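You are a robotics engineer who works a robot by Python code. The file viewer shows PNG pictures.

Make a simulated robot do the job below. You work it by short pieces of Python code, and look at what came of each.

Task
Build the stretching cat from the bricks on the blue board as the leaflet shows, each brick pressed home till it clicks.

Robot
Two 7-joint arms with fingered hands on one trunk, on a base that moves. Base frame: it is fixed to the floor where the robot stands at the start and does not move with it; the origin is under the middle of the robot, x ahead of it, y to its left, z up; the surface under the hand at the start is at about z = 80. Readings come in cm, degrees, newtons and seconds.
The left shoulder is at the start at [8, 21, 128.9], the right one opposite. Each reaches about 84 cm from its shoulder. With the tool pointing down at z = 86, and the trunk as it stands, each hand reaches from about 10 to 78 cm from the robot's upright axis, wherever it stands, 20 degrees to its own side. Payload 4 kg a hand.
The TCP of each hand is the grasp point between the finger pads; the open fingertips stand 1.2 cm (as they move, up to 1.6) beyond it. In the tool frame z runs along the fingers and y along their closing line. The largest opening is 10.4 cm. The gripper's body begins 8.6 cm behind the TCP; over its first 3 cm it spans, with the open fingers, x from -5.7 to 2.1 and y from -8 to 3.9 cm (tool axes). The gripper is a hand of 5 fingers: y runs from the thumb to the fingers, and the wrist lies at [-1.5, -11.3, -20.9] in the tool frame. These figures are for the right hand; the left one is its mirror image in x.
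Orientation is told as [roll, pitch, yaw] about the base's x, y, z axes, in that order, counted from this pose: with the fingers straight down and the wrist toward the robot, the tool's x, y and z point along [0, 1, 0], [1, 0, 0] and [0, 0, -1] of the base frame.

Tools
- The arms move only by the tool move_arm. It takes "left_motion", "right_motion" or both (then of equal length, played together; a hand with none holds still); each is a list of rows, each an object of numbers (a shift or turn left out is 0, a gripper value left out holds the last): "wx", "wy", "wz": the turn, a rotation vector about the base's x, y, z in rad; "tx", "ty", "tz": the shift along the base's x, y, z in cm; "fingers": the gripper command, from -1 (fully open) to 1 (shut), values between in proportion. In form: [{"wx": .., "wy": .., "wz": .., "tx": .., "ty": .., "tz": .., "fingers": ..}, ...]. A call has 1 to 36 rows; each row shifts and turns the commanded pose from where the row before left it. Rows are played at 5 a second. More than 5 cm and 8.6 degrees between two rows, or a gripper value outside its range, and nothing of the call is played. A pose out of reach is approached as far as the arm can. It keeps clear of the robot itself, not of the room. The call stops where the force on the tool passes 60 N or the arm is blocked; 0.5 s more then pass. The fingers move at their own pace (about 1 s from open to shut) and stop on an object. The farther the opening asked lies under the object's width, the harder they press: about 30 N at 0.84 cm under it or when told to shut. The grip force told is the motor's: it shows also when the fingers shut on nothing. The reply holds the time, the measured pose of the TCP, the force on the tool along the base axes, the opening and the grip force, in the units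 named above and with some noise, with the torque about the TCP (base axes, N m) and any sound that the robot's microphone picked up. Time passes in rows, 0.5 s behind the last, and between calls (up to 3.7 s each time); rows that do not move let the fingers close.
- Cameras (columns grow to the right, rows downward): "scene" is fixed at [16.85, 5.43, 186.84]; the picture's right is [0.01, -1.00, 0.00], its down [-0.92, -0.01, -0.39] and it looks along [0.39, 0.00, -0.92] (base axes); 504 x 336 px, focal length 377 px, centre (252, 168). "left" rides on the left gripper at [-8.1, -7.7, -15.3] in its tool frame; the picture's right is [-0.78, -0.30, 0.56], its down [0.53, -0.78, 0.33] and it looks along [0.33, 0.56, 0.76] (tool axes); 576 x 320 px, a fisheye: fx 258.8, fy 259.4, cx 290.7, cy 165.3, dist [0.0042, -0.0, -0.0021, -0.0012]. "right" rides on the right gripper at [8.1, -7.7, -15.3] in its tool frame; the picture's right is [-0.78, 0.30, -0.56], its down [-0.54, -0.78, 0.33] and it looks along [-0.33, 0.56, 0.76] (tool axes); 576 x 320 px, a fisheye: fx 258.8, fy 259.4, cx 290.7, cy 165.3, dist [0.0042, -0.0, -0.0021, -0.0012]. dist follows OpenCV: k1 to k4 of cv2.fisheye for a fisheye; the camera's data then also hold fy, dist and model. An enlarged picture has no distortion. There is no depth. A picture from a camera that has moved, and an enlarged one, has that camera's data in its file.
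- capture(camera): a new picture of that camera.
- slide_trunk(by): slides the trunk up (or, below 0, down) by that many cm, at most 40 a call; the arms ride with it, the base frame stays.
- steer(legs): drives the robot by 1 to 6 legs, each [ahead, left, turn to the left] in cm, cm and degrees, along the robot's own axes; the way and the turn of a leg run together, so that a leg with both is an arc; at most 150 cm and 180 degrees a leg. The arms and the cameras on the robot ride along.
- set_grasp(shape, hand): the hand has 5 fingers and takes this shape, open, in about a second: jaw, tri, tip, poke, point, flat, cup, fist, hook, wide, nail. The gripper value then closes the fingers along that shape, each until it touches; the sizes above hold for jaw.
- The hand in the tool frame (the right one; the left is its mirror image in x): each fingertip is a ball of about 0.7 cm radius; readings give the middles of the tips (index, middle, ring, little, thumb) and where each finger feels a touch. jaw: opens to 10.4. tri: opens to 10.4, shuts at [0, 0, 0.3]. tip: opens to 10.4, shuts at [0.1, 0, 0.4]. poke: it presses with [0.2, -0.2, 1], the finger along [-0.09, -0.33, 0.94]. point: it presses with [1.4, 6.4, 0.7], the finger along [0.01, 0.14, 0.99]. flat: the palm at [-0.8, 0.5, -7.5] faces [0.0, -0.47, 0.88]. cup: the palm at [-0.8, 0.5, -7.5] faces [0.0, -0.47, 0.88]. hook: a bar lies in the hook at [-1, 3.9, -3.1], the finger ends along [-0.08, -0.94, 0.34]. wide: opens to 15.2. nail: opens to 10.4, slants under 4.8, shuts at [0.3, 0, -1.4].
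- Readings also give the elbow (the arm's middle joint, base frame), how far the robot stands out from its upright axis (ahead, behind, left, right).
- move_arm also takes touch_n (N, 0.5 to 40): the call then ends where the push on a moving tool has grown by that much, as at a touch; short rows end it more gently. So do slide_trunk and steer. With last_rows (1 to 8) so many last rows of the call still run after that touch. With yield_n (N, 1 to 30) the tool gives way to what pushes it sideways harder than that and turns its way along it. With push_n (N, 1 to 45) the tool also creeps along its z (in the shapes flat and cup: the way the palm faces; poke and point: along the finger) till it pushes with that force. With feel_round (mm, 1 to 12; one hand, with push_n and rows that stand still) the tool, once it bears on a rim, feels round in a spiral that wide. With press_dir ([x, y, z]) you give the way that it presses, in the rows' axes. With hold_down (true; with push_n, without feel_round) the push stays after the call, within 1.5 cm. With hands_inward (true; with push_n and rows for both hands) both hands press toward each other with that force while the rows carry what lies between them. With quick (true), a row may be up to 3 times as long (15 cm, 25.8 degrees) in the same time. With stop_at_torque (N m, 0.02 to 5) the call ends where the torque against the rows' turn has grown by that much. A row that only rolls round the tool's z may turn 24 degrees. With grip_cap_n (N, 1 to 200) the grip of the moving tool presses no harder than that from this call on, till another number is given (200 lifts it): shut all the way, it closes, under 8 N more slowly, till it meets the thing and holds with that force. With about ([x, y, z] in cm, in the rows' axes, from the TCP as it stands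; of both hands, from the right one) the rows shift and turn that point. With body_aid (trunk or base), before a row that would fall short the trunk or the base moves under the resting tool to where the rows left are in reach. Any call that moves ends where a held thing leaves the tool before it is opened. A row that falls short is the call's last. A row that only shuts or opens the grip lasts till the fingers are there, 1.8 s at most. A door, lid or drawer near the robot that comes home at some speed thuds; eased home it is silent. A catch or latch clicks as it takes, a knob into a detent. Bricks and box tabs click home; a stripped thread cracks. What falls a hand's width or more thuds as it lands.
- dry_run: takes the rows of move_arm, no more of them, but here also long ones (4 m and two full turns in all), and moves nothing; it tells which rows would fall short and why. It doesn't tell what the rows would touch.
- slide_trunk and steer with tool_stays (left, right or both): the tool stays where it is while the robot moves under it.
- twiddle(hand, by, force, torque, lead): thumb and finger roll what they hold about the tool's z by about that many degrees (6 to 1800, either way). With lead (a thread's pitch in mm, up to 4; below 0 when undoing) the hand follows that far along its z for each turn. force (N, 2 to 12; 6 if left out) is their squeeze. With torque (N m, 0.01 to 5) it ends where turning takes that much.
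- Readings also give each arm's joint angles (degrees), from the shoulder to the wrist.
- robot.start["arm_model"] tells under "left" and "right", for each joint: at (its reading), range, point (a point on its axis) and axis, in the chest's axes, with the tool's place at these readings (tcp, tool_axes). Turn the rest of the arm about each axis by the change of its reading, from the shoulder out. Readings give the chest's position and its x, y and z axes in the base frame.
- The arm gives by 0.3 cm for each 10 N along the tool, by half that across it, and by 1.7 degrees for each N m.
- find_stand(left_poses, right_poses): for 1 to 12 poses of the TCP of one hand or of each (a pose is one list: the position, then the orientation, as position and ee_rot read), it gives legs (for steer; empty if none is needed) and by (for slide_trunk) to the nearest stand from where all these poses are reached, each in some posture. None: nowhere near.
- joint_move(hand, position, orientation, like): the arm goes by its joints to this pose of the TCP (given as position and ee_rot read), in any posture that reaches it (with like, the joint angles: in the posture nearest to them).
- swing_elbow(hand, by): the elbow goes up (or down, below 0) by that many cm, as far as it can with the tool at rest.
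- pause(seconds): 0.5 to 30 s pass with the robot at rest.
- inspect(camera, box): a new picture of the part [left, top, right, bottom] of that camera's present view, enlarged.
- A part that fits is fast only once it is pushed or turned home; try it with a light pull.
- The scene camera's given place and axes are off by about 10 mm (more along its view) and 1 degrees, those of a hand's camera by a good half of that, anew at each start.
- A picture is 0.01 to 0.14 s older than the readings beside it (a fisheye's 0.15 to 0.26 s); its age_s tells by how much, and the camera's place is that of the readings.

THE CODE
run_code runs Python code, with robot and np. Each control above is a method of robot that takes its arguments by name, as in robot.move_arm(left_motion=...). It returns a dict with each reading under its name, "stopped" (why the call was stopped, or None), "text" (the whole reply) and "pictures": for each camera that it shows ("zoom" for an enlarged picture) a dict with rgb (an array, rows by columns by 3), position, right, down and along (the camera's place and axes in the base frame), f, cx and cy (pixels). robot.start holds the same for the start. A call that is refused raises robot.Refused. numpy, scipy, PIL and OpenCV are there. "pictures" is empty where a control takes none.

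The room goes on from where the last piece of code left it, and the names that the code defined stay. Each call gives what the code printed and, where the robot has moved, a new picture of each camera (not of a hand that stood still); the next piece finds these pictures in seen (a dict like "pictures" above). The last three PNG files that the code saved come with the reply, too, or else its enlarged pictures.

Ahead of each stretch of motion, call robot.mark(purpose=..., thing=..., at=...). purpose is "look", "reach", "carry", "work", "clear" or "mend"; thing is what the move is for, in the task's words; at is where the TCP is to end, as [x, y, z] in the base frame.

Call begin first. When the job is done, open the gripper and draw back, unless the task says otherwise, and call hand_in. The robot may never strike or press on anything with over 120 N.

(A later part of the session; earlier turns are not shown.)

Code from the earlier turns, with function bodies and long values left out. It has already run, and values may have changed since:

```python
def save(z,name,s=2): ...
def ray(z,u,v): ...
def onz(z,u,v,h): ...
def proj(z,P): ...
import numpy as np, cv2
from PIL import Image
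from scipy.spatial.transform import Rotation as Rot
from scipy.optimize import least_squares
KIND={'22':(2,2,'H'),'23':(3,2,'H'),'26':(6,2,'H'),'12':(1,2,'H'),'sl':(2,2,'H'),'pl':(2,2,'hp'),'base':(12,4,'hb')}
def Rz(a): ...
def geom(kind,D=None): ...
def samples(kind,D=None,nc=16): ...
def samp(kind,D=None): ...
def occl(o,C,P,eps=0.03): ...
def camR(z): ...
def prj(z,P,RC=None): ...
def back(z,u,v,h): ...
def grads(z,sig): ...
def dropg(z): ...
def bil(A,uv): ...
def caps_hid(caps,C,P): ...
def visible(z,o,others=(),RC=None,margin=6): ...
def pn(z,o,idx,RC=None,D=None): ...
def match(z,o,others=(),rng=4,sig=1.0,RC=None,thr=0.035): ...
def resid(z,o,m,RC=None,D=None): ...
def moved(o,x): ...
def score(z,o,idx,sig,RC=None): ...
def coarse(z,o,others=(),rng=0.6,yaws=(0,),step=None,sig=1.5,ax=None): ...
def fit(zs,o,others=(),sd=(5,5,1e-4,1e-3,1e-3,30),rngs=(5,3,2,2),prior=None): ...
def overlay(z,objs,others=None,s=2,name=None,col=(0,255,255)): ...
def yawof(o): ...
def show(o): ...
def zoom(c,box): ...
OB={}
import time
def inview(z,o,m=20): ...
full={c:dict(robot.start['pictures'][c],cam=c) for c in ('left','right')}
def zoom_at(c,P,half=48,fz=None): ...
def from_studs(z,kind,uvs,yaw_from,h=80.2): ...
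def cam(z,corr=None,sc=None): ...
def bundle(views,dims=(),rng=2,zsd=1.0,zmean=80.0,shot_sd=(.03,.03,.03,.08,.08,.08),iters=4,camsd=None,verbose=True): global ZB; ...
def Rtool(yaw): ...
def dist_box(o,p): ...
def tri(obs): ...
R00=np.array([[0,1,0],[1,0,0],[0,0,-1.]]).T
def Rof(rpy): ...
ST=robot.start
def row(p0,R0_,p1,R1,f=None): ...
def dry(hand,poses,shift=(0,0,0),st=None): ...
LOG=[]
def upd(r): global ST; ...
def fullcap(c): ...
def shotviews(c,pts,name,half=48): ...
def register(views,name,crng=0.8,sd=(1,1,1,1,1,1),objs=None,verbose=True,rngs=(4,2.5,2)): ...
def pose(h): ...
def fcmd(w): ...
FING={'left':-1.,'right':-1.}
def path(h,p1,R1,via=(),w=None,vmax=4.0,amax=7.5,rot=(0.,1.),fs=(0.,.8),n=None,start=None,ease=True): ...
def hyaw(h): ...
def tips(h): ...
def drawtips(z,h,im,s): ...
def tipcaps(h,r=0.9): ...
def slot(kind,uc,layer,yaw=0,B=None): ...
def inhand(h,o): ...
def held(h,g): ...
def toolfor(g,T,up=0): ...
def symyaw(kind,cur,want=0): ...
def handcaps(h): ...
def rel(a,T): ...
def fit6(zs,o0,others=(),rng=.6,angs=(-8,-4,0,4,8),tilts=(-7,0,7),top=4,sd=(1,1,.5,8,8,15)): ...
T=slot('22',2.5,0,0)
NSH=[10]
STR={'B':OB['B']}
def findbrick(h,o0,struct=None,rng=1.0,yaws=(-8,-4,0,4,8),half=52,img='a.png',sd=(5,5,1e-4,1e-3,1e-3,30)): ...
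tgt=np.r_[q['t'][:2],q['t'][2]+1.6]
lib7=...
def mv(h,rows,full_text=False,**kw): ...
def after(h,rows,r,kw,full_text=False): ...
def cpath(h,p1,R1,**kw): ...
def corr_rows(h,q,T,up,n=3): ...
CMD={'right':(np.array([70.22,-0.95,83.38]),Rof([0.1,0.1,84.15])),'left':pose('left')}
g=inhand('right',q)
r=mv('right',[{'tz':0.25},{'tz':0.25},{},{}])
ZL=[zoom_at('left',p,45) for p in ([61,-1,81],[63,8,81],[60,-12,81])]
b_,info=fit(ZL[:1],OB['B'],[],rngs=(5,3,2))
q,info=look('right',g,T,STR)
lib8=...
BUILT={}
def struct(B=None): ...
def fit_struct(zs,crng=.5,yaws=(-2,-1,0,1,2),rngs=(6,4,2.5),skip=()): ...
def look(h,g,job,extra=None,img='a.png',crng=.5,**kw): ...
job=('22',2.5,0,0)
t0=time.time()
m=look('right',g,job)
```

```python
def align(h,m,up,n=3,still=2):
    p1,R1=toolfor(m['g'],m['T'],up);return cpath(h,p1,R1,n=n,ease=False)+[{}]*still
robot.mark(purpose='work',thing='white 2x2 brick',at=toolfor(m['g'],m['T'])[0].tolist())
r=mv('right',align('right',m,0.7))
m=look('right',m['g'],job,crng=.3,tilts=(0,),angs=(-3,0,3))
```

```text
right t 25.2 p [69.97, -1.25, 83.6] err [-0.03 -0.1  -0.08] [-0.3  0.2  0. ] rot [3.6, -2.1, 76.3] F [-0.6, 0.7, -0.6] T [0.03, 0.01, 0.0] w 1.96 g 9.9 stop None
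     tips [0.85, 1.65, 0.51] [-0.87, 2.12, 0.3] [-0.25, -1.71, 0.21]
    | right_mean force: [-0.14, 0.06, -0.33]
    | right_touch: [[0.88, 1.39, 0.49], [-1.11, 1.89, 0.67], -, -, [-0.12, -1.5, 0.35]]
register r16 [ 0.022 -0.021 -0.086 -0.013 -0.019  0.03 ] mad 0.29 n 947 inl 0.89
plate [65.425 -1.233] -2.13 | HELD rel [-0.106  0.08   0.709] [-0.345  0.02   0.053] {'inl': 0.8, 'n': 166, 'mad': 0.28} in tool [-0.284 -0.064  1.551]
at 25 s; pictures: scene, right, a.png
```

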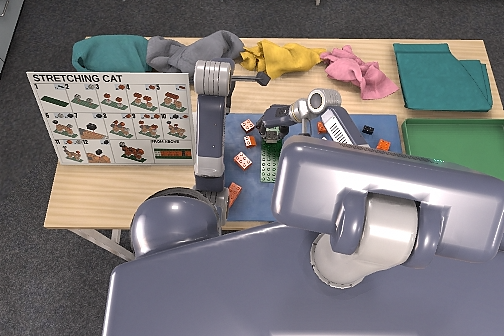

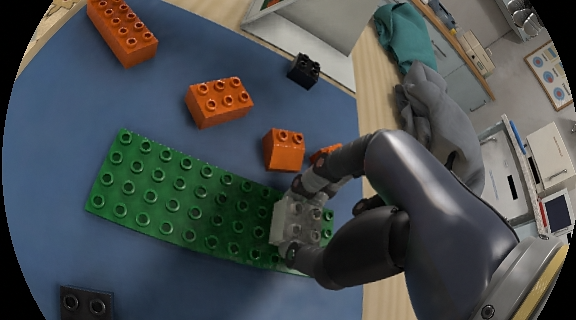

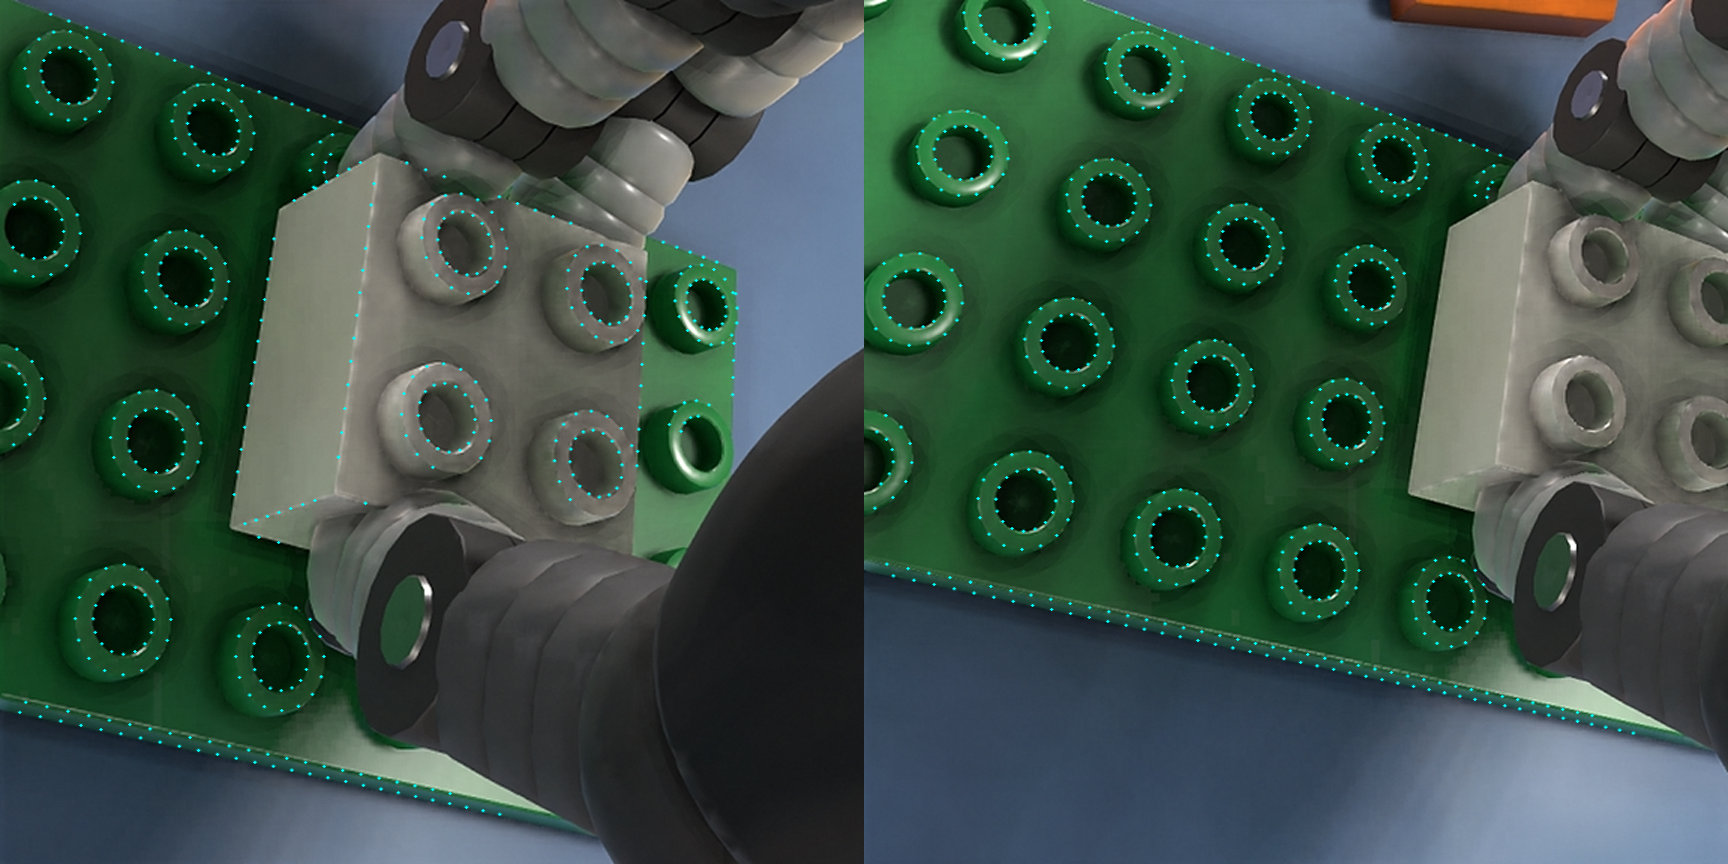

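```python
CT={}
for h in ('left','right'):
    z=robot.start['pictures'][h];p=np.array(robot.start[h+'_position']);R=Rof(robot.start[h+'_ee_rot'])
    CT[h]=((np.array(z['position'])-p)@R,R.T@camR(z));print(CT[h][0],CT[h][1].T)
mir=np.diag([-1.,1,1])
t_=(CT['right'][0]+mir@CT['left'][0])/2
lib9=r'''
def toolfromcam(z):
    t,Rct=CT[z['cam']];R=camR(z)@Rct.T;return np.array(z['position'])-R@t,R
def fullcap(c):
    z=dict(robot.capture(camera=c)['pictures'][c]);z['cam']=c;full[c]=z
    if c!='scene':
        p,R=toolfromcam(z);ST[c+'_position']=p.round(3).tolist();ST[c+'_ee_rot']=Rot.from_matrix(R@R00.T).as_euler('xyz',degrees=True).round(3).tolist()
    return z
'''
open('lib9.py','w').write(lib9);exec(lib9)
fullcap('right');print(ST['right_position'],ST['right_ee_rot'],CMD['right'][0])
m=look('right',m['g'],job,crng=.3,tilts=(0,),angs=(-3,0,3),img=None)
```

```text
[ -8.057  -7.511 -15.397] [[-0.777 -0.296  0.556]
 [ 0.535 -0.776  0.333]
 [ 0.333  0.556  0.762]]
[  8.127  -7.677 -15.325] [[-0.777  0.294 -0.557]
 [-0.533 -0.777  0.334]
 [-0.335  0.556  0.76 ]]
[70.049, -1.252, 83.492] [3.518, -2.067, 76.293] [69.997 -1.151 83.684]
register r17 [ 0.016 -0.028 -0.085 -0.033 -0.001  0.021] mad 0.3 n 933 inl 0.89
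plate [65.428 -1.234] -2.12 | HELD rel [-0.105  0.082  0.703] [-0.385 -0.014  0.029] {'inl': 0.84, 'n': 166, 'mad': 0.27} in tool [-0.201 -0.073  1.455]
at 25 s; pictures: 149_zoom.png, 150_zoom.png
```

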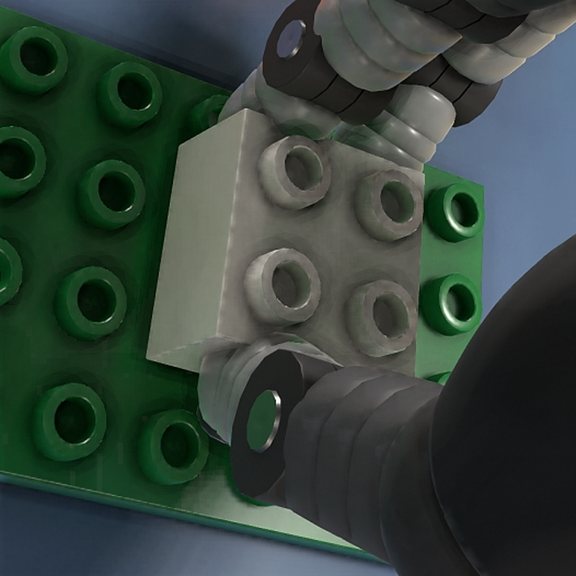

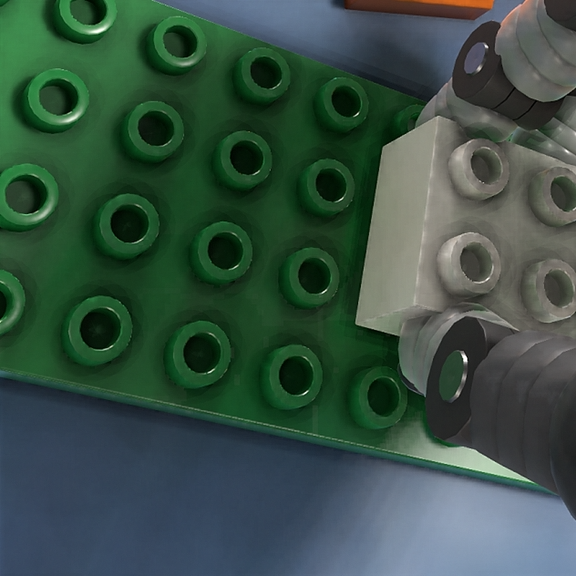

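```python
def nudge(h,m,up,n=2,gain=1.0,rot=True):
    """pure step by what the last shot showed"""
    p,R=pose(h);p1,R1=toolfor(m['g'],m['T'],up);d=p1-p;d[:2]*=gain;w=Rot.from_matrix(R1@R.T).as_rotvec()*(1 if rot else 0)
    return [dict(tx=d[0]/n,ty=d[1]/n,tz=d[2]/n,wx=w[0]/n,wy=w[1]/n,wz=w[2]/n) for _ in range(n)]
def fl(rows): return [{k:float(v) for k,v in x.items()} for x in rows]
rows=fl(nudge('right',m,0.6,n=1)+[{'tz':-0.12}]*4+[{},{}])
r=mv('right',rows,touch_n=4)
m=look('right',m['g'],job,crng=.3,tilts=(0,),angs=(-3,0,3))
```

```text
right t 26.8 p [70.05, -1.18, 83.37] err [-0.05  0.07  0.27] [-0.2  0.3  0.1] rot [3.8, -2.6, 76.3] F [0.2, 1.1, 2.6] T [-0.07, 0.01, 0.03] w 1.95 g 9.9 stop None
     tips [0.9, 1.62, 0.68] [-0.84, 2.12, 0.31] [-0.25, -1.71, 0.21]
    | right_mean force: [0.31, 1.61, 2.82]
    | right_touch: [[0.85, 1.44, 0.51], [-1.15, 1.87, 0.68], -, -, [-0.26, -1.52, 0.3]]
register r18 [-0.025  0.004  0.063 -0.028  0.045 -0.025] mad 0.27 n 827 inl 0.88
plate [65.215 -0.975] -1.4 | HELD rel [-0.013 -0.018  0.337] [ 0.723 -0.557 -0.198] {'inl': 0.82, 'n': 165, 'mad': 0.3} in tool [-0.248 -0.022  1.465]
at 27 s; pictures: scene, right, a.png
```

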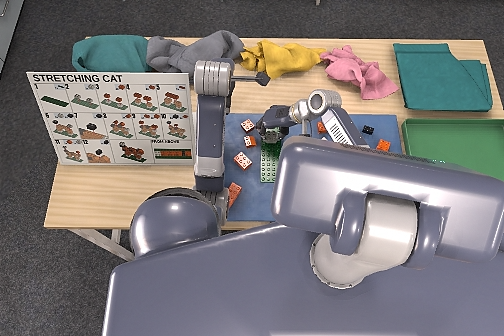

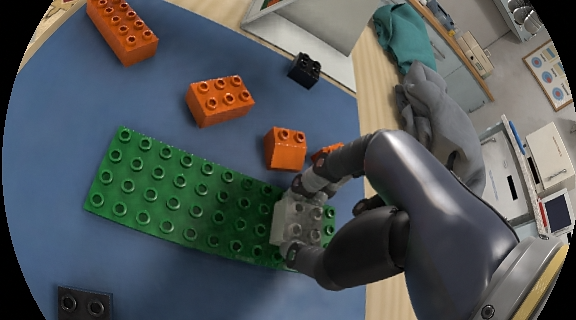

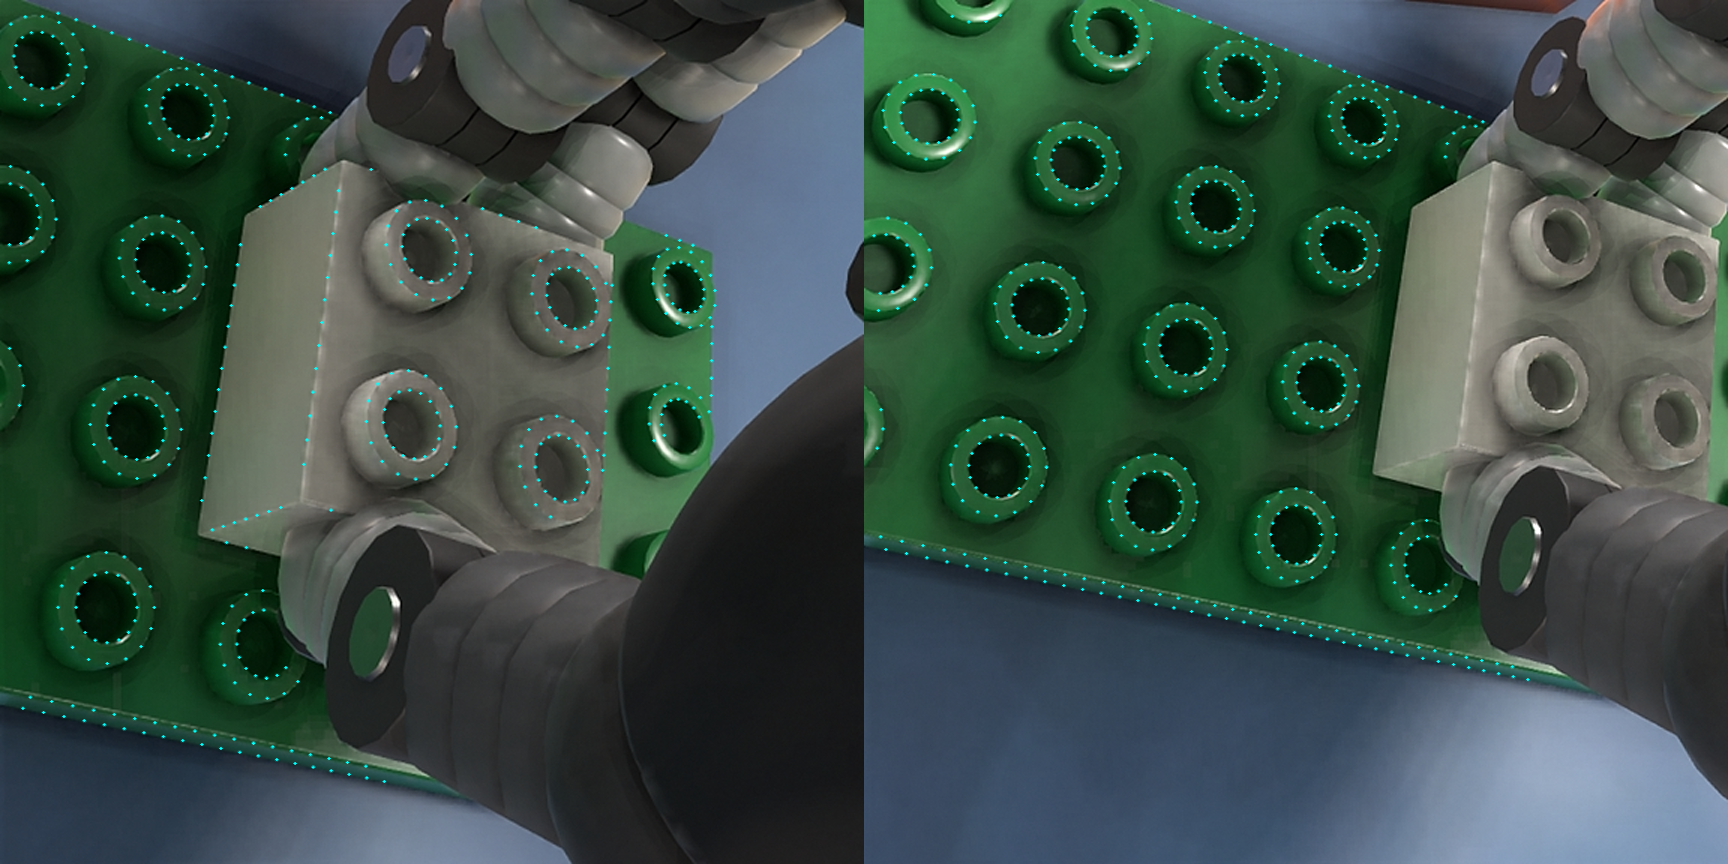

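```python
r=mv('right',[{'tz':-0.12}]*6,touch_n=18,full_text=True)
m=look('right',m['g'],job,crng=.3,tilts=(0,),angs=(-3,0,3))
```

```text
t: 28.3
left_position: [72.54, 11.48, 104.42]
left_ee_rot: [0.0, 0.1, 0.1]
left_contact_force: [-0.6, -1.4, -0.4]
left_wrist_torque: [-0.01, 0.02, 0.0]
left_gripper_width: 10.38
left_grip_force: 0.1
left_shape: jaw
left_fingertips: [[-0.64, 5.82, 0.27], [1.13, 5.99, 0.37], [2.81, 6.03, -0.03], [4.27, 5.72, -1.95], [-0.06, -5.9, 0.24]]
left_joint angles: [-3.9, 31.3, -1.5, 105.1, -2.5, -99.5, 4.2]
left_elbow: [41.93, 15.22, 102.32]
right_position: [70.2, -1.07, 82.9]
right_ee_rot: [3.7, -2.8, 76.0]
right_contact_force: [1.0, 2.7, 6.0]
right_wrist_torque: [-0.15, 0.01, 0.02]
right_gripper_width: 2.07
right_grip_force: 9.3
right_shape: tri
right_fingertips: [[0.89, 1.69, 0.51], [-0.84, 2.12, 0.31], [-2.49, -0.42, -6.52], [-3.67, -0.43, -7.05], [-0.25, -1.55, 0.19]]
right_touch: [[0.96, 1.59, 0.54], [-0.95, 1.89, 0.33], -, -, [-0.18, -1.39, 0.32]]
right_joint angles: [-1.7, 32.3, -26.6, 58.1, 49.3, -67.3, -59.0]
right_elbow: [42.26, -26.37, 102.9]
right joints allow a turn about the tool's z of: [140.0, -50.0]
trunk travel left (down, up): [-66.4, 17.6]
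robot x, y, heading: [19.96, -4.93, 0.0]
stands out: [60.1, 27.0, 27.9, 28.1]
chest position: [20.21, -5.01, 128.88]
chest axes: [[1.0, -0.0002, -0.0016], [0.0002, 1.0, -0.0003], [0.0016, 0.0003, 1.0]]
  right t 28.3 p [70.2, -1.07, 82.9] err [0.1  0.18 0.52] [-0.   0.1 -0.3] rot [3.7, -2.8, 76.0] F [1.0, 2.7, 6.0] T [-0.15, 0.01, 0.02] w 2.07 g 9.3 stop None
     tips [0.89, 1.69, 0.51] [-0.84, 2.12, 0.31] [-0.25, -1.55, 0.19]
register r19 [-0.012  0.     0.003  0.     0.032 -0.014] mad 0.24 n 890 inl 0.9
plate [65.398 -0.969] -1.18 | HELD rel [-0.005 -0.006  0.279] [-2.564  1.174 -0.2  ] {'inl': 0.79, 'n': 153, 'mad': 0.24} in tool [-0.102  0.011  1.189]
at 28 s; pictures: scene, right, a.png
```

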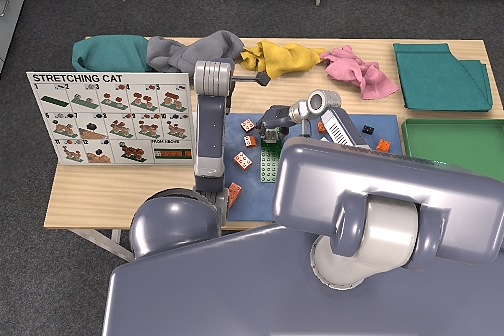

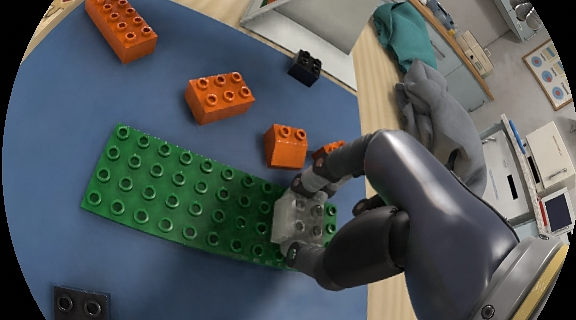

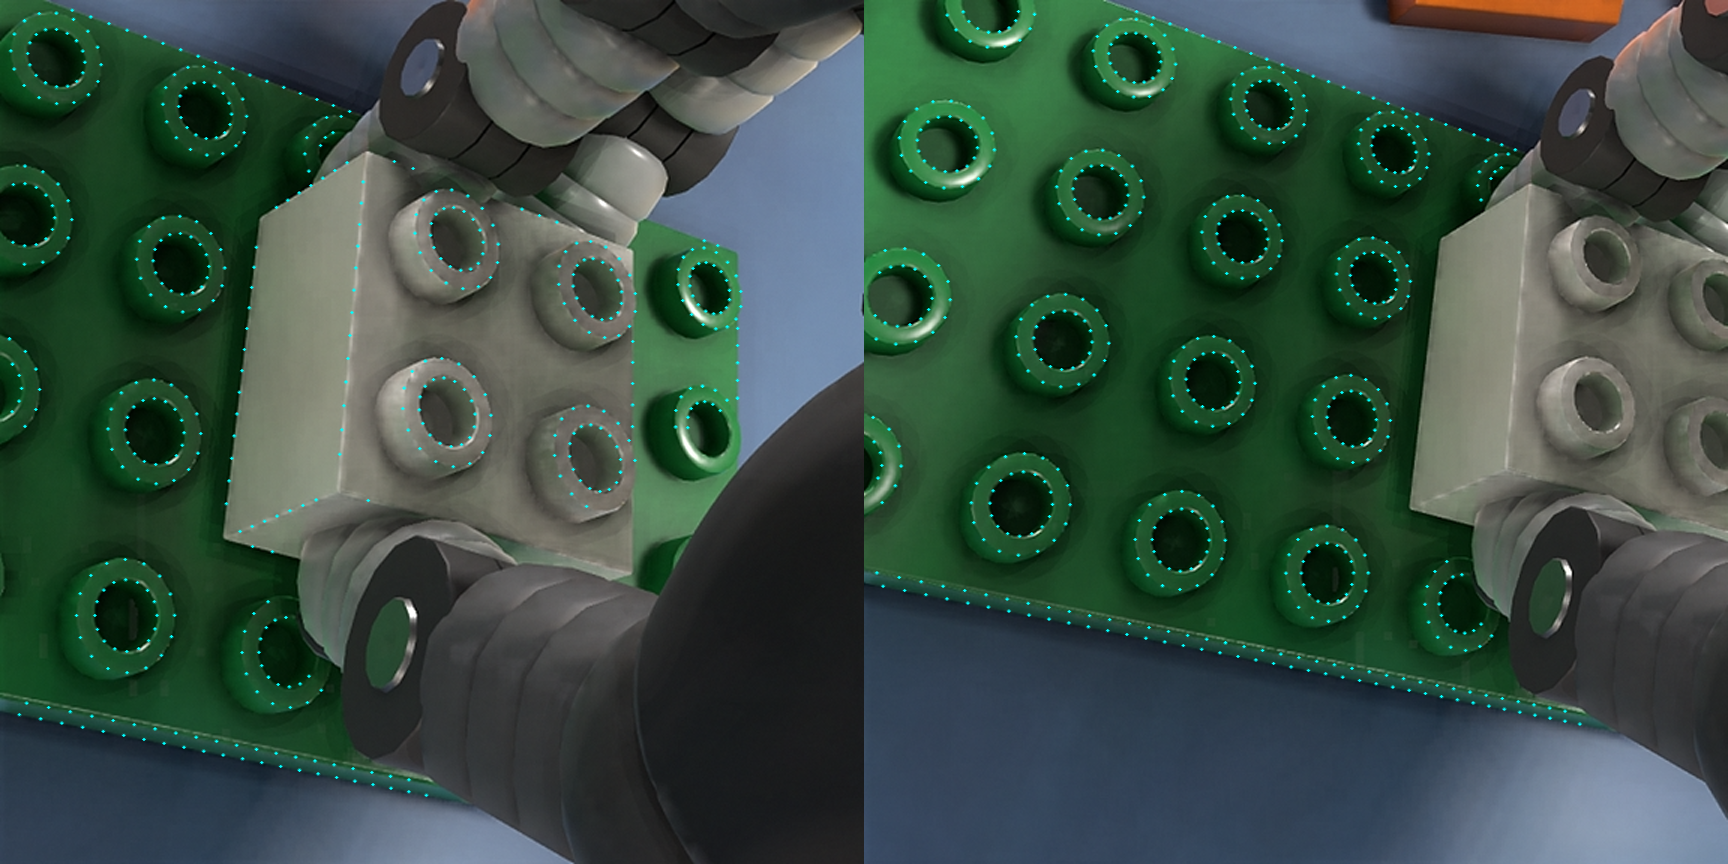

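```python
T=slot(*job)
robot.mark(purpose='work',thing='white 2x2 brick',at=(T['t']+[0,0,3.5]).tolist())
r=mv('right',[{'tz':0.3,'fingers':fcmd(4.4)},{},{}])
p1=T['t']+[0,0,0.28+1.92+0.45+0.7+0.45+0.6]
rows=cpath('right',p1,Rtool(yawof(T)+90),n=4,rot=(.3,1))
rows+=[{'fingers':fcmd(0.2)}]
r=mv('right',rows)
fullcap('right');z=zoom_at('right',T['t']+[0,0,2],60);z['caps']=handcaps('right')
q,info=fit6([z],moved(T,np.array([0,0,.28,0,0,0])),tilts=(0,),angs=(0,));print(rel(q,T),info)
print((tips('right')[[0,1,4]]-q['t'])@q['R'])
Image.fromarray(drawtips(z,'right',overlay(z,[q],s=1.5),1.5)).save('a.png')
```

```text
right t 29.4 p [70.26, -1.24, 83.11] err [0.16 0.01 0.43] [-0.1 -0.1  0. ] rot [3.5, -2.8, 76.3] F [0.2, -0.1, 8.3] T [0.23, -0.06, -0.06] w 4.5 g 0.1 stop None
     tips [0.94, 2.94, 0.44] [-0.89, 2.97, 0.34] [0.05, -3.07, 0.35]
    | right_mean force: [0.69, 0.6, 7.3]
  right t 32.7 p [70.31, -0.95, 85.98] err [0.11 0.12 0.18] [-0.4  0.2 -0. ] rot [0.2, 0.4, 88.8] F [0.5, 1.0, 0.0] T [-0.01, 0.01, 0.02] w 0.0 g 9.6 stop None
     tips [0.87, 0.26, 0.43] [-0.77, 0.32, 0.42] [-0.03, -0.7, 0.26]
(array([0.281, 0.113, 0.44 ]), array([ 1.362, -2.828, -2.018])) {'inl': 0.27, 'n': 33, 'mad': 0.19}
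[[-0.913  0.22   3.664]
 [ 0.722  0.342  3.582]
 [ 0.032 -0.7    3.813]]
at 33 s; pictures: scene, right, a.png
```

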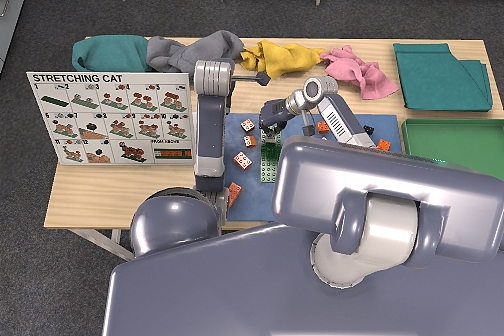

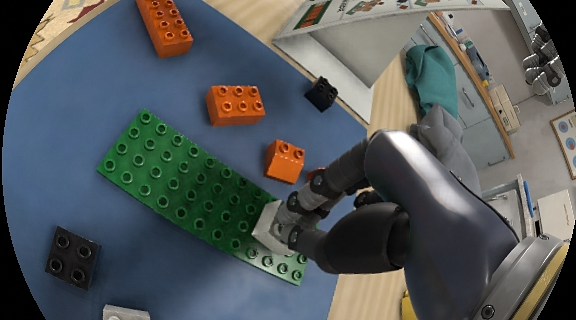

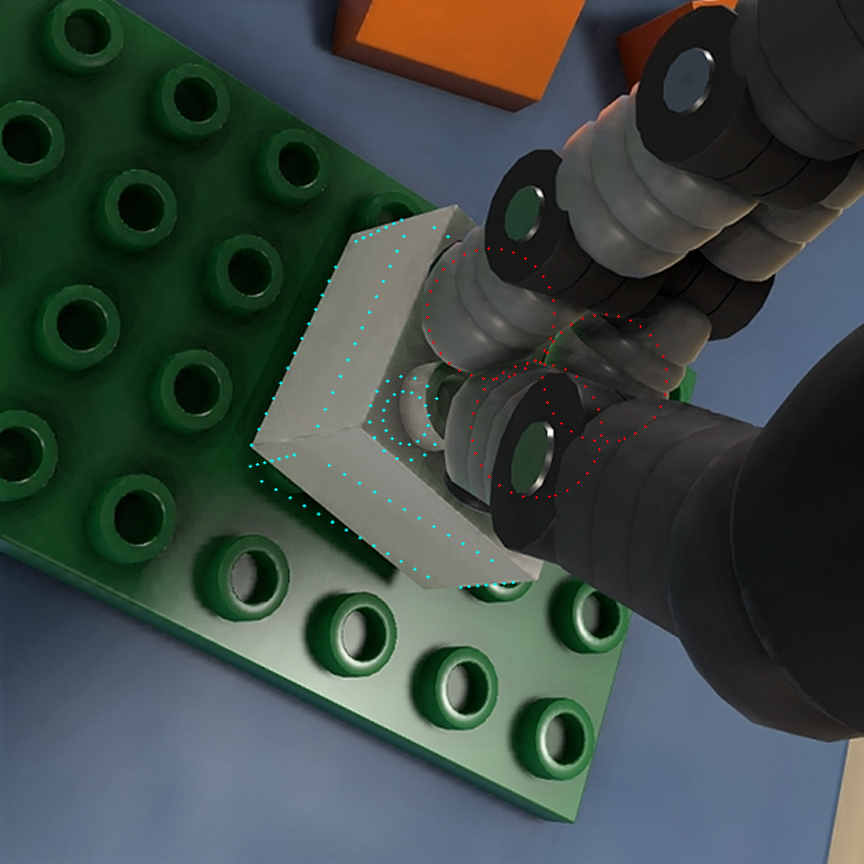

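```python
fullcap('right');z=zoom_at('right',T['t']+[0,0,2],55);z['caps']=[(P,1.0) for P in tips('right')[[0,1,4]]]+[(tips('right')[4]+[0,-.8,1.2],1.2),(tips('right')[0]+[0,.8,1.2],1.0)]
z2=zoom_at('right',OB['B']['t']+[0,0,1],60)
zz=dict(z);zz['caps']=handcaps('right')+[(T['t']+[0,0,1.4],2.6)];z2['caps']=zz['caps']
OB['B']=fit_struct([zz,z2]);T=slot(*job);print(show(OB['B']))
best=None
for dz in (.3,.8):
    q,info=fit6([z],moved(T,np.array([0,0,dz,0,0,0])),tilts=(-10,0,10),angs=(-12,-8,-4,0,4),rng=.8);print(rel(q,T),info)
    if best is None or info['inl']>best[1]['inl']:best=(q,info)
q=best[0]
print((tips('right')[[0,1,4]]-q['t'])@q['R'])
Image.fromarray(overlay(z,[q,OB['B']],s=2)).save('a.png')
fullcap('scene');zs=zoom_at('scene',T['t']+[0,0,2],24);overlay(zs,[q,OB['B']],s=2,name='b.png');
```

```text
base t=[65.489 -1.002 80.763] rpy=[-0.    0.   -1.12]
(array([-0.079,  0.047,  0.697]), array([-6.953, 10.59 , -6.303])) {'inl': 0.88, 'n': 64, 'mad': 0.23}
(array([-0.084,  0.044,  0.71 ]), array([-6.928, 10.576, -6.305])) {'inl': 0.87, 'n': 64, 'mad': 0.21}
[[-1.446 -0.21   3.147]
 [ 0.149 -0.004  3.474]
 [-0.492 -1.098  3.396]]
at 33 s; pictures: a.png, b.png
```

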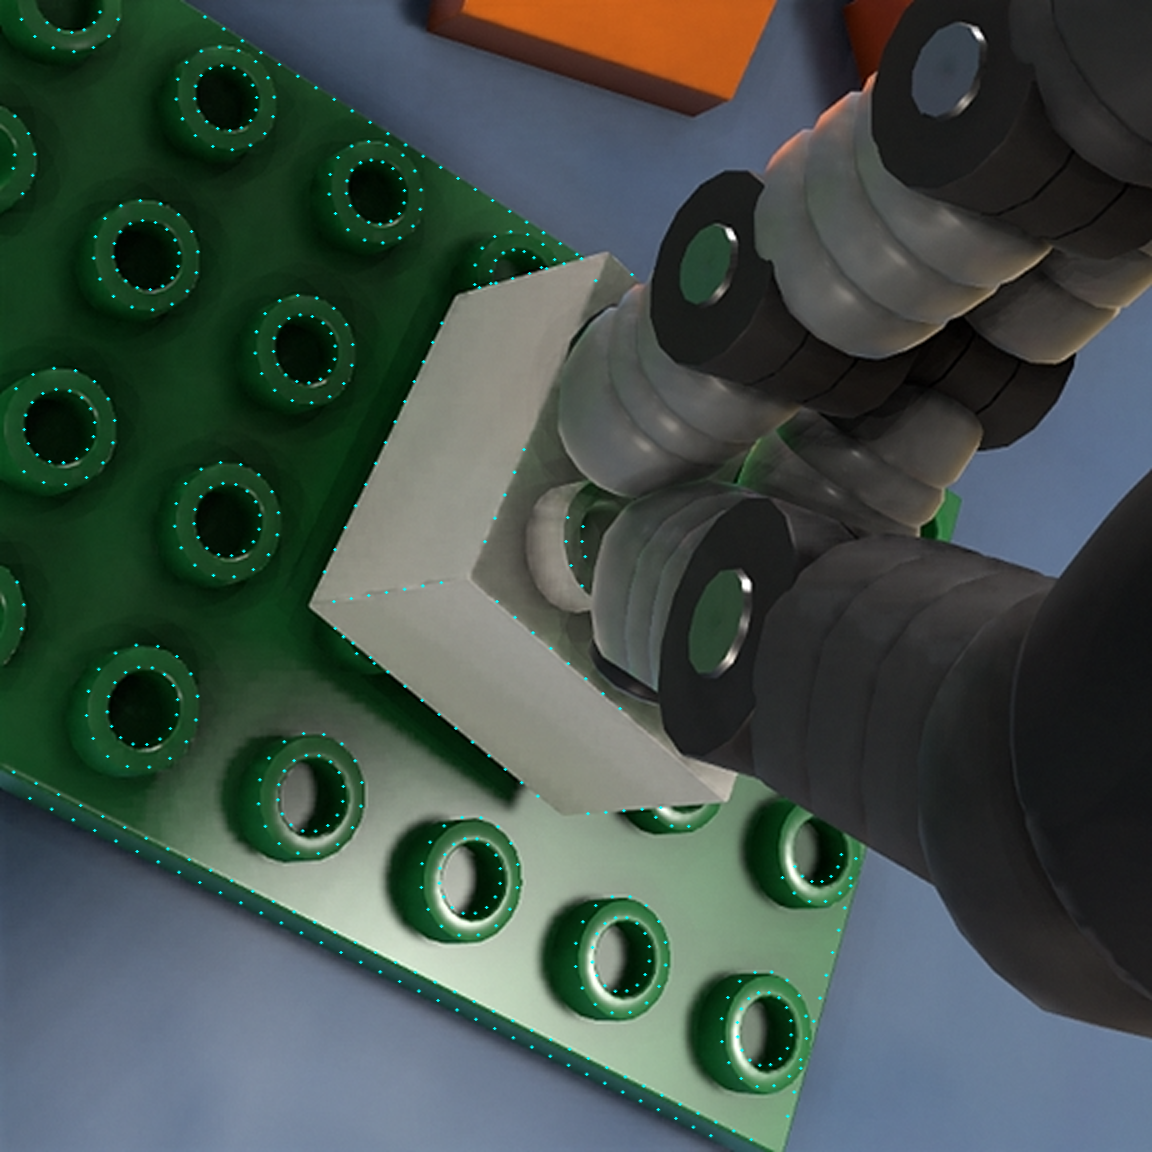

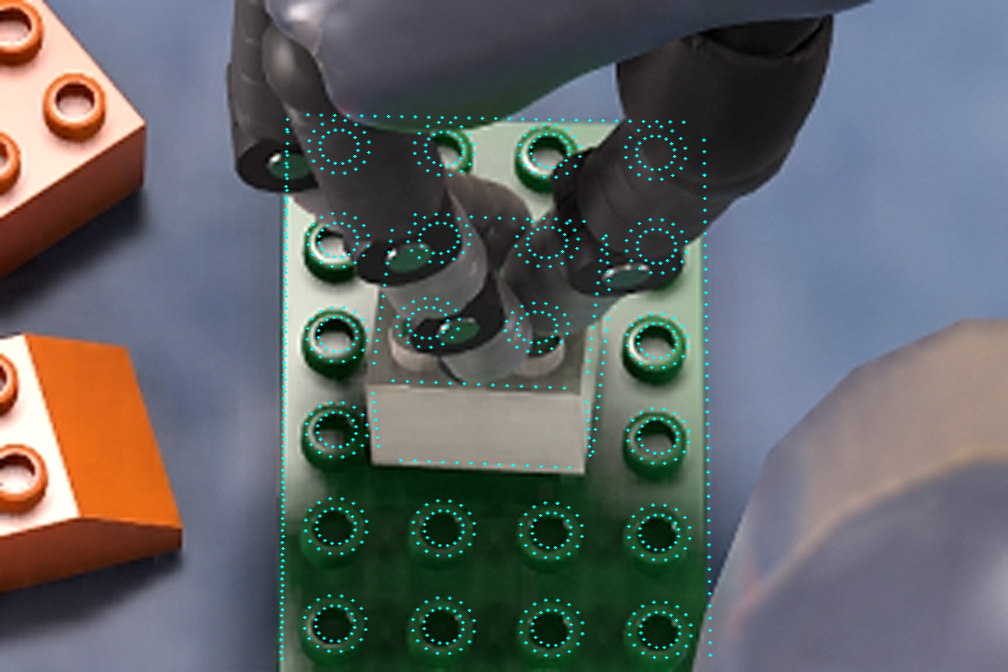

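```python
def lookfree(h,job,q0=None,img='a.png',crng=.3,**kw):
    """pose of a brick that sits on the work, not held"""
    T=slot(*job);q0=q0 or moved(T,np.array([0,0,.2,0,0,0]));fullcap(h)
    m=look(h,inhand(h,q0),job,crng=crng,img=img,**kw);print('   tips on brick',((tips(h)[[0,1,4]]-m['T']['t'])@m['T']['R']).round(2).tolist());return m
def handcaps(h):
    p,R=pose(h);T=np.array(ST[h+'_fingertips']);c=[]
    for i in (0,1):
        if T[i][2]>-2:
            c+=[(T[i],.8),(T[i]+[0,.6,-.9],.9),(T[i]+[0,1.1,-1.8],.95),(T[i]+[0,1.3,-3],1.0),(T[i]+[0,1.3,-4.5],1.1)]
    c+=[(T[4],1.0),(T[4]+[0,-.6,-.9],1.05),(T[4]+[0,-1.0,-2],1.05),(T[4]+[0,-1.3,-3.5],1.2),(T[4]+[0,-1.4,-5.5],1.7)]
    return [(p+R@a,r) for a,r in c]
r=mv('right',[{'tz':-0.15,'ty':0.05}]*2+[{'tz':-0.12}]*4,touch_n=4)
m=lookfree('right',job,tilts=(-6,0,6),angs=(-6,-3,0,3))
```

```text
right t 34.4 p [70.21, -0.89, 85.03] err [0.01 0.08 0.01] [-0.4  0.2  0.2] rot [0.2, 0.4, 89.0] F [-0.1, 0.8, 0.3] T [0.0, 0.04, 0.0] w 0.0 g 10.0 stop None
     tips [0.76, -0.19, 0.25] [-0.92, -0.36, 0.02] [-0.01, 0.52, -0.26]
register r20 [-0.006  0.03  -0.046  0.102  0.047  0.038] mad 0.33 n 1170 inl 0.79
plate [65.253 -0.925] -1.12 | HELD rel [-0.406 -0.081  0.449] [ 0.619 -0.521  2.971] {'inl': 0.76, 'n': 132, 'mad': 0.25} in tool [ 0.335 -0.161  3.139]
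   tips on brick [[-0.82, -0.09, 3.34], [0.86, -0.25, 3.56], [-0.05, 0.63, 3.84]]
at 34 s; pictures: scene, right, a.png
```

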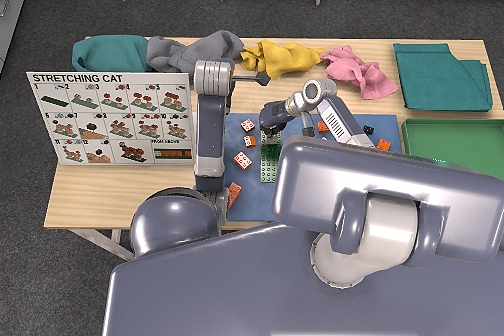

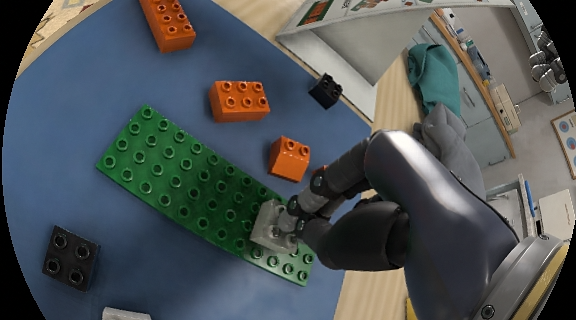

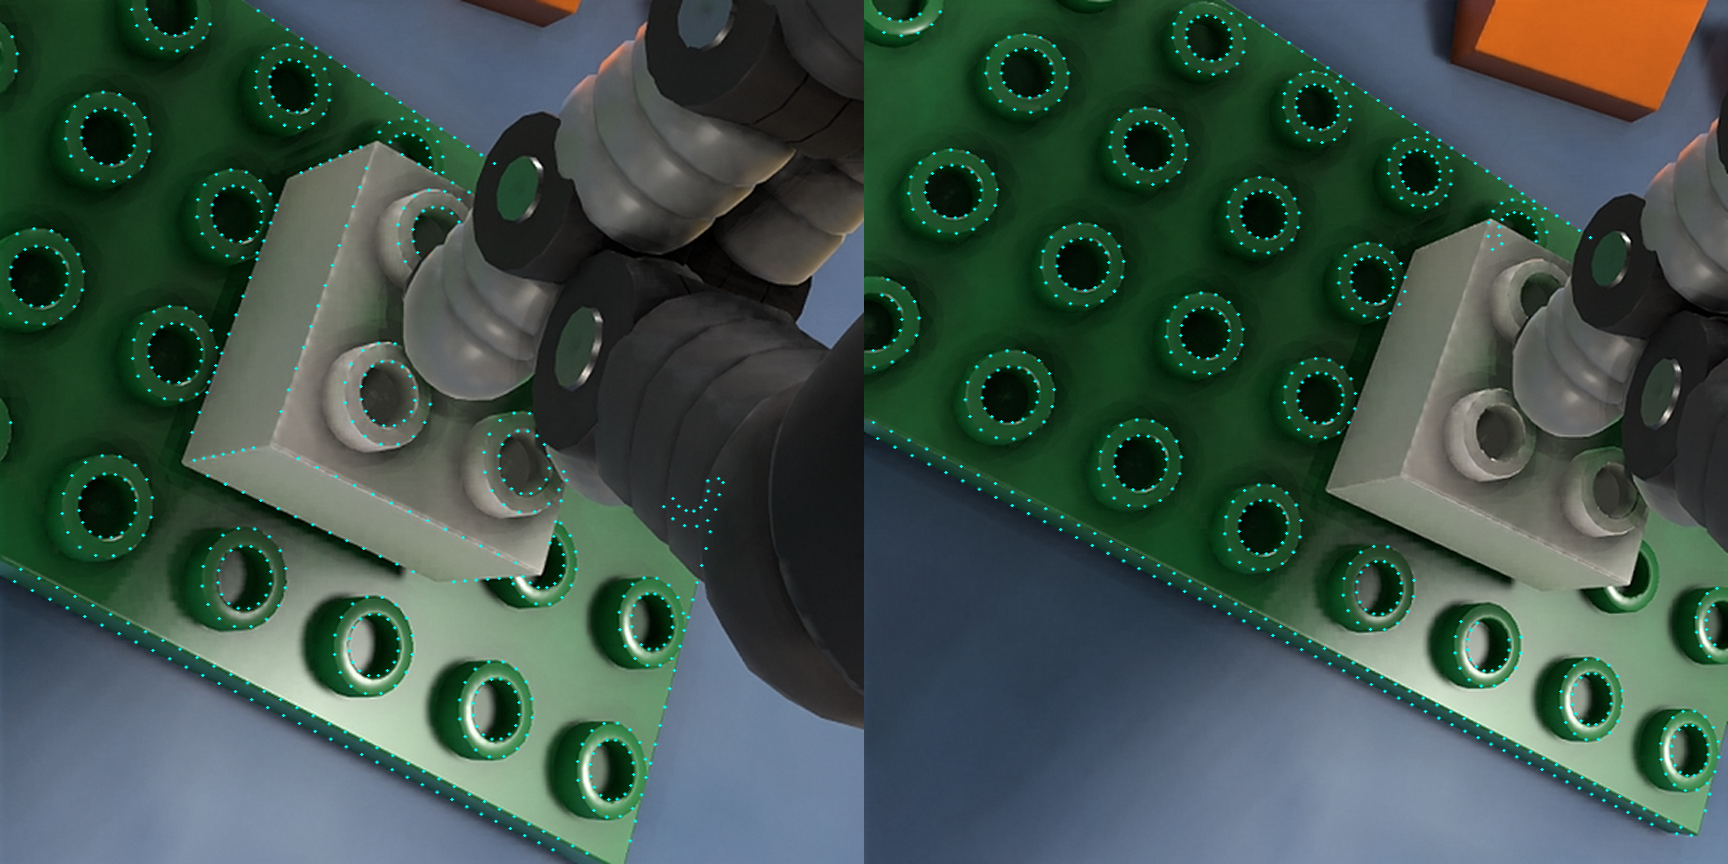

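```python
robot.mark(purpose='mend',thing='white 2x2 brick',at=(m['q']['t']+[0,0,1.85]).tolist())
r=mv('right',[{'tz':0.7},{'tz':0.6},{'fingers':fcmd(5.0)}])
m=lookfree('right',job,q0=m['q'],tilts=(0,),angs=(-6,-3,0,3,6))
```

```text
right t 35.9 p [70.14, -0.92, 86.37] err [-0.06  0.05  0.05] [-0.4  0.3 -0. ] rot [0.3, 0.4, 88.8] F [0.3, -0.7, 0.3] T [0.02, 0.0, -0.01] w 4.82 g 0.1 stop None
     tips [0.87, 3.18, 0.37] [-0.85, 3.13, 0.43] [-0.03, -3.3, 0.33]
register r21 [ 0.007  0.009 -0.019  0.03  -0.005  0.02 ] mad 0.27 n 1209 inl 0.87
plate [65.381 -1.026] -1.18 | HELD rel [-0.416 -0.1    0.452] [-0.029 -0.081  2.974] {'inl': 0.89, 'n': 205, 'mad': 0.23} in tool [ 0.329 -0.2    4.41 ]
   tips on brick [[-0.95, 3.31, 4.47], [0.77, 3.26, 4.4], [-0.03, -3.17, 4.56]]
at 36 s; pictures: scene, right, a.png
```

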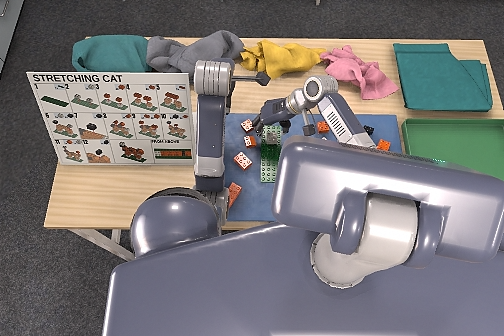

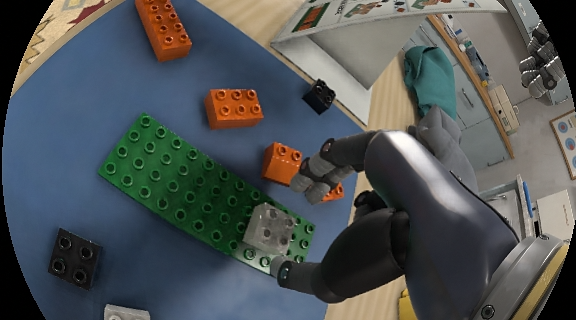

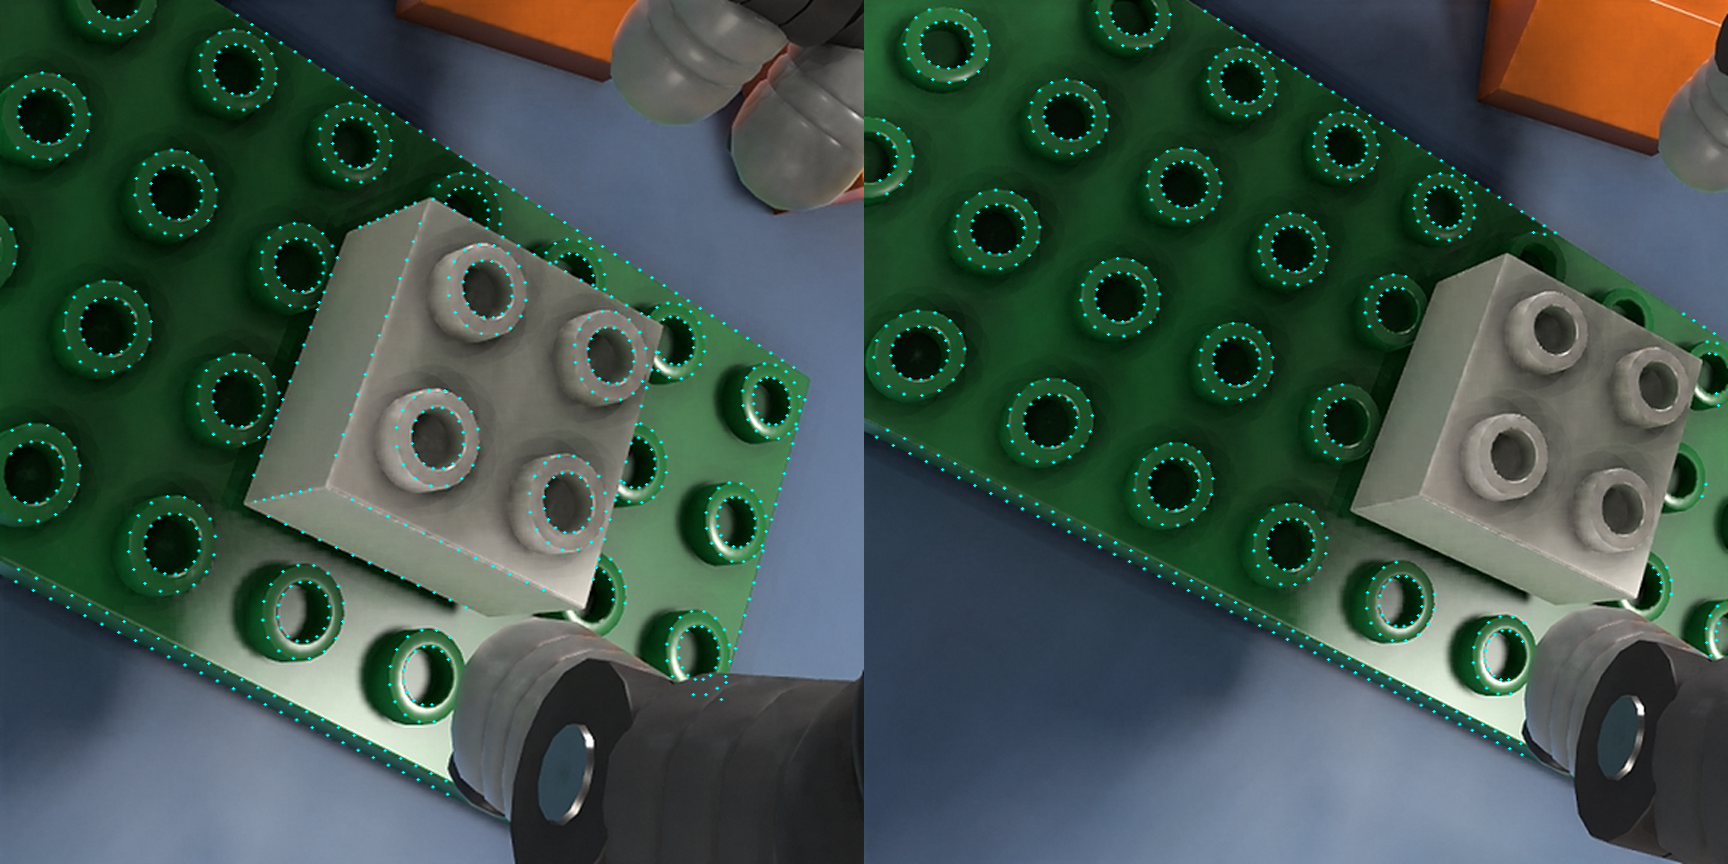

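```python
q=m['q'];tgt=q['t']+[0,0,1.9]
r=mv('right',cpath('right',tgt,Rtool(yawof(q)+90),n=4)+[{}])
r=mv('right',[{'fingers':1.0}],grip_cap_n=4)
r=mv('right',[{},{},{},{'tz':0.2},{'tz':0.2},{},{}])
g=dict(kind='22',t=np.array([0,-0.05,1.9]),R=Rtool(90).T@Rz(0))
m=look('right',g,job,crng=.3,tilts=(0,),angs=(-6,-3,0,3,6))
```

```text
right t 37.3 p [69.56, -1.28, 83.74] err [-0.21 -0.07 -0.  ] [-0.1  0.3 -0.2] rot [0.3, 0.1, 91.6] F [-0.2, -0.6, -0.2] T [0.0, 0.01, -0.02] w 4.9 g 0.0 stop None
     tips [0.87, 3.18, 0.37] [-0.85, 3.13, 0.43] [-0.03, -3.3, 0.33]
  right t 38.6 p [69.68, -1.05, 83.95] err [-0.09  0.16  0.21] [-0.   0.2 -0.2] rot [0.2, 0.0, 91.6] F [0.0, 1.6, 6.6] T [0.2, 0.04, 0.03] w 1.73 g 3.2 stop None
     tips [0.87, 1.59, 0.4] [-0.81, 1.49, 0.47] [0.02, -2.33, 0.41]
    | right_mean force: [0.05, 0.5, 1.0]
  right t 40.2 p [69.74, -1.25, 84.11] err [-0.03 -0.04 -0.03] [-0.2  0.3 -0.2] rot [0.3, 0.2, 91.6] F [-0.1, 0.4, -0.3] T [0.0, -0.05, 0.0] w 1.64 g 3.3 stop None
     tips [0.87, 1.59, 0.4] [-0.93, 1.64, 0.39] [-0.01, -2.01, 0.39]
    | right_mean force: [0.25, -0.23, 0.13]
    | right_touch: [[0.86, 1.42, 0.37], [-0.77, 1.4, 0.7], -, -, [0.0, -1.82, 0.4]]
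register r22 [-0.003  0.033  0.046  0.073 -0.015  0.01 ] mad 0.28 n 892 inl 0.87
plate [65.43  -1.052] -1.05 | HELD rel [-0.34  -0.476  0.806] [-1.404  0.021  0.663] {'inl': 0.81, 'n': 157, 'mad': 0.28} in tool [-0.175 -0.362  1.854]
at 40 s; pictures: scene, right, a.png
```

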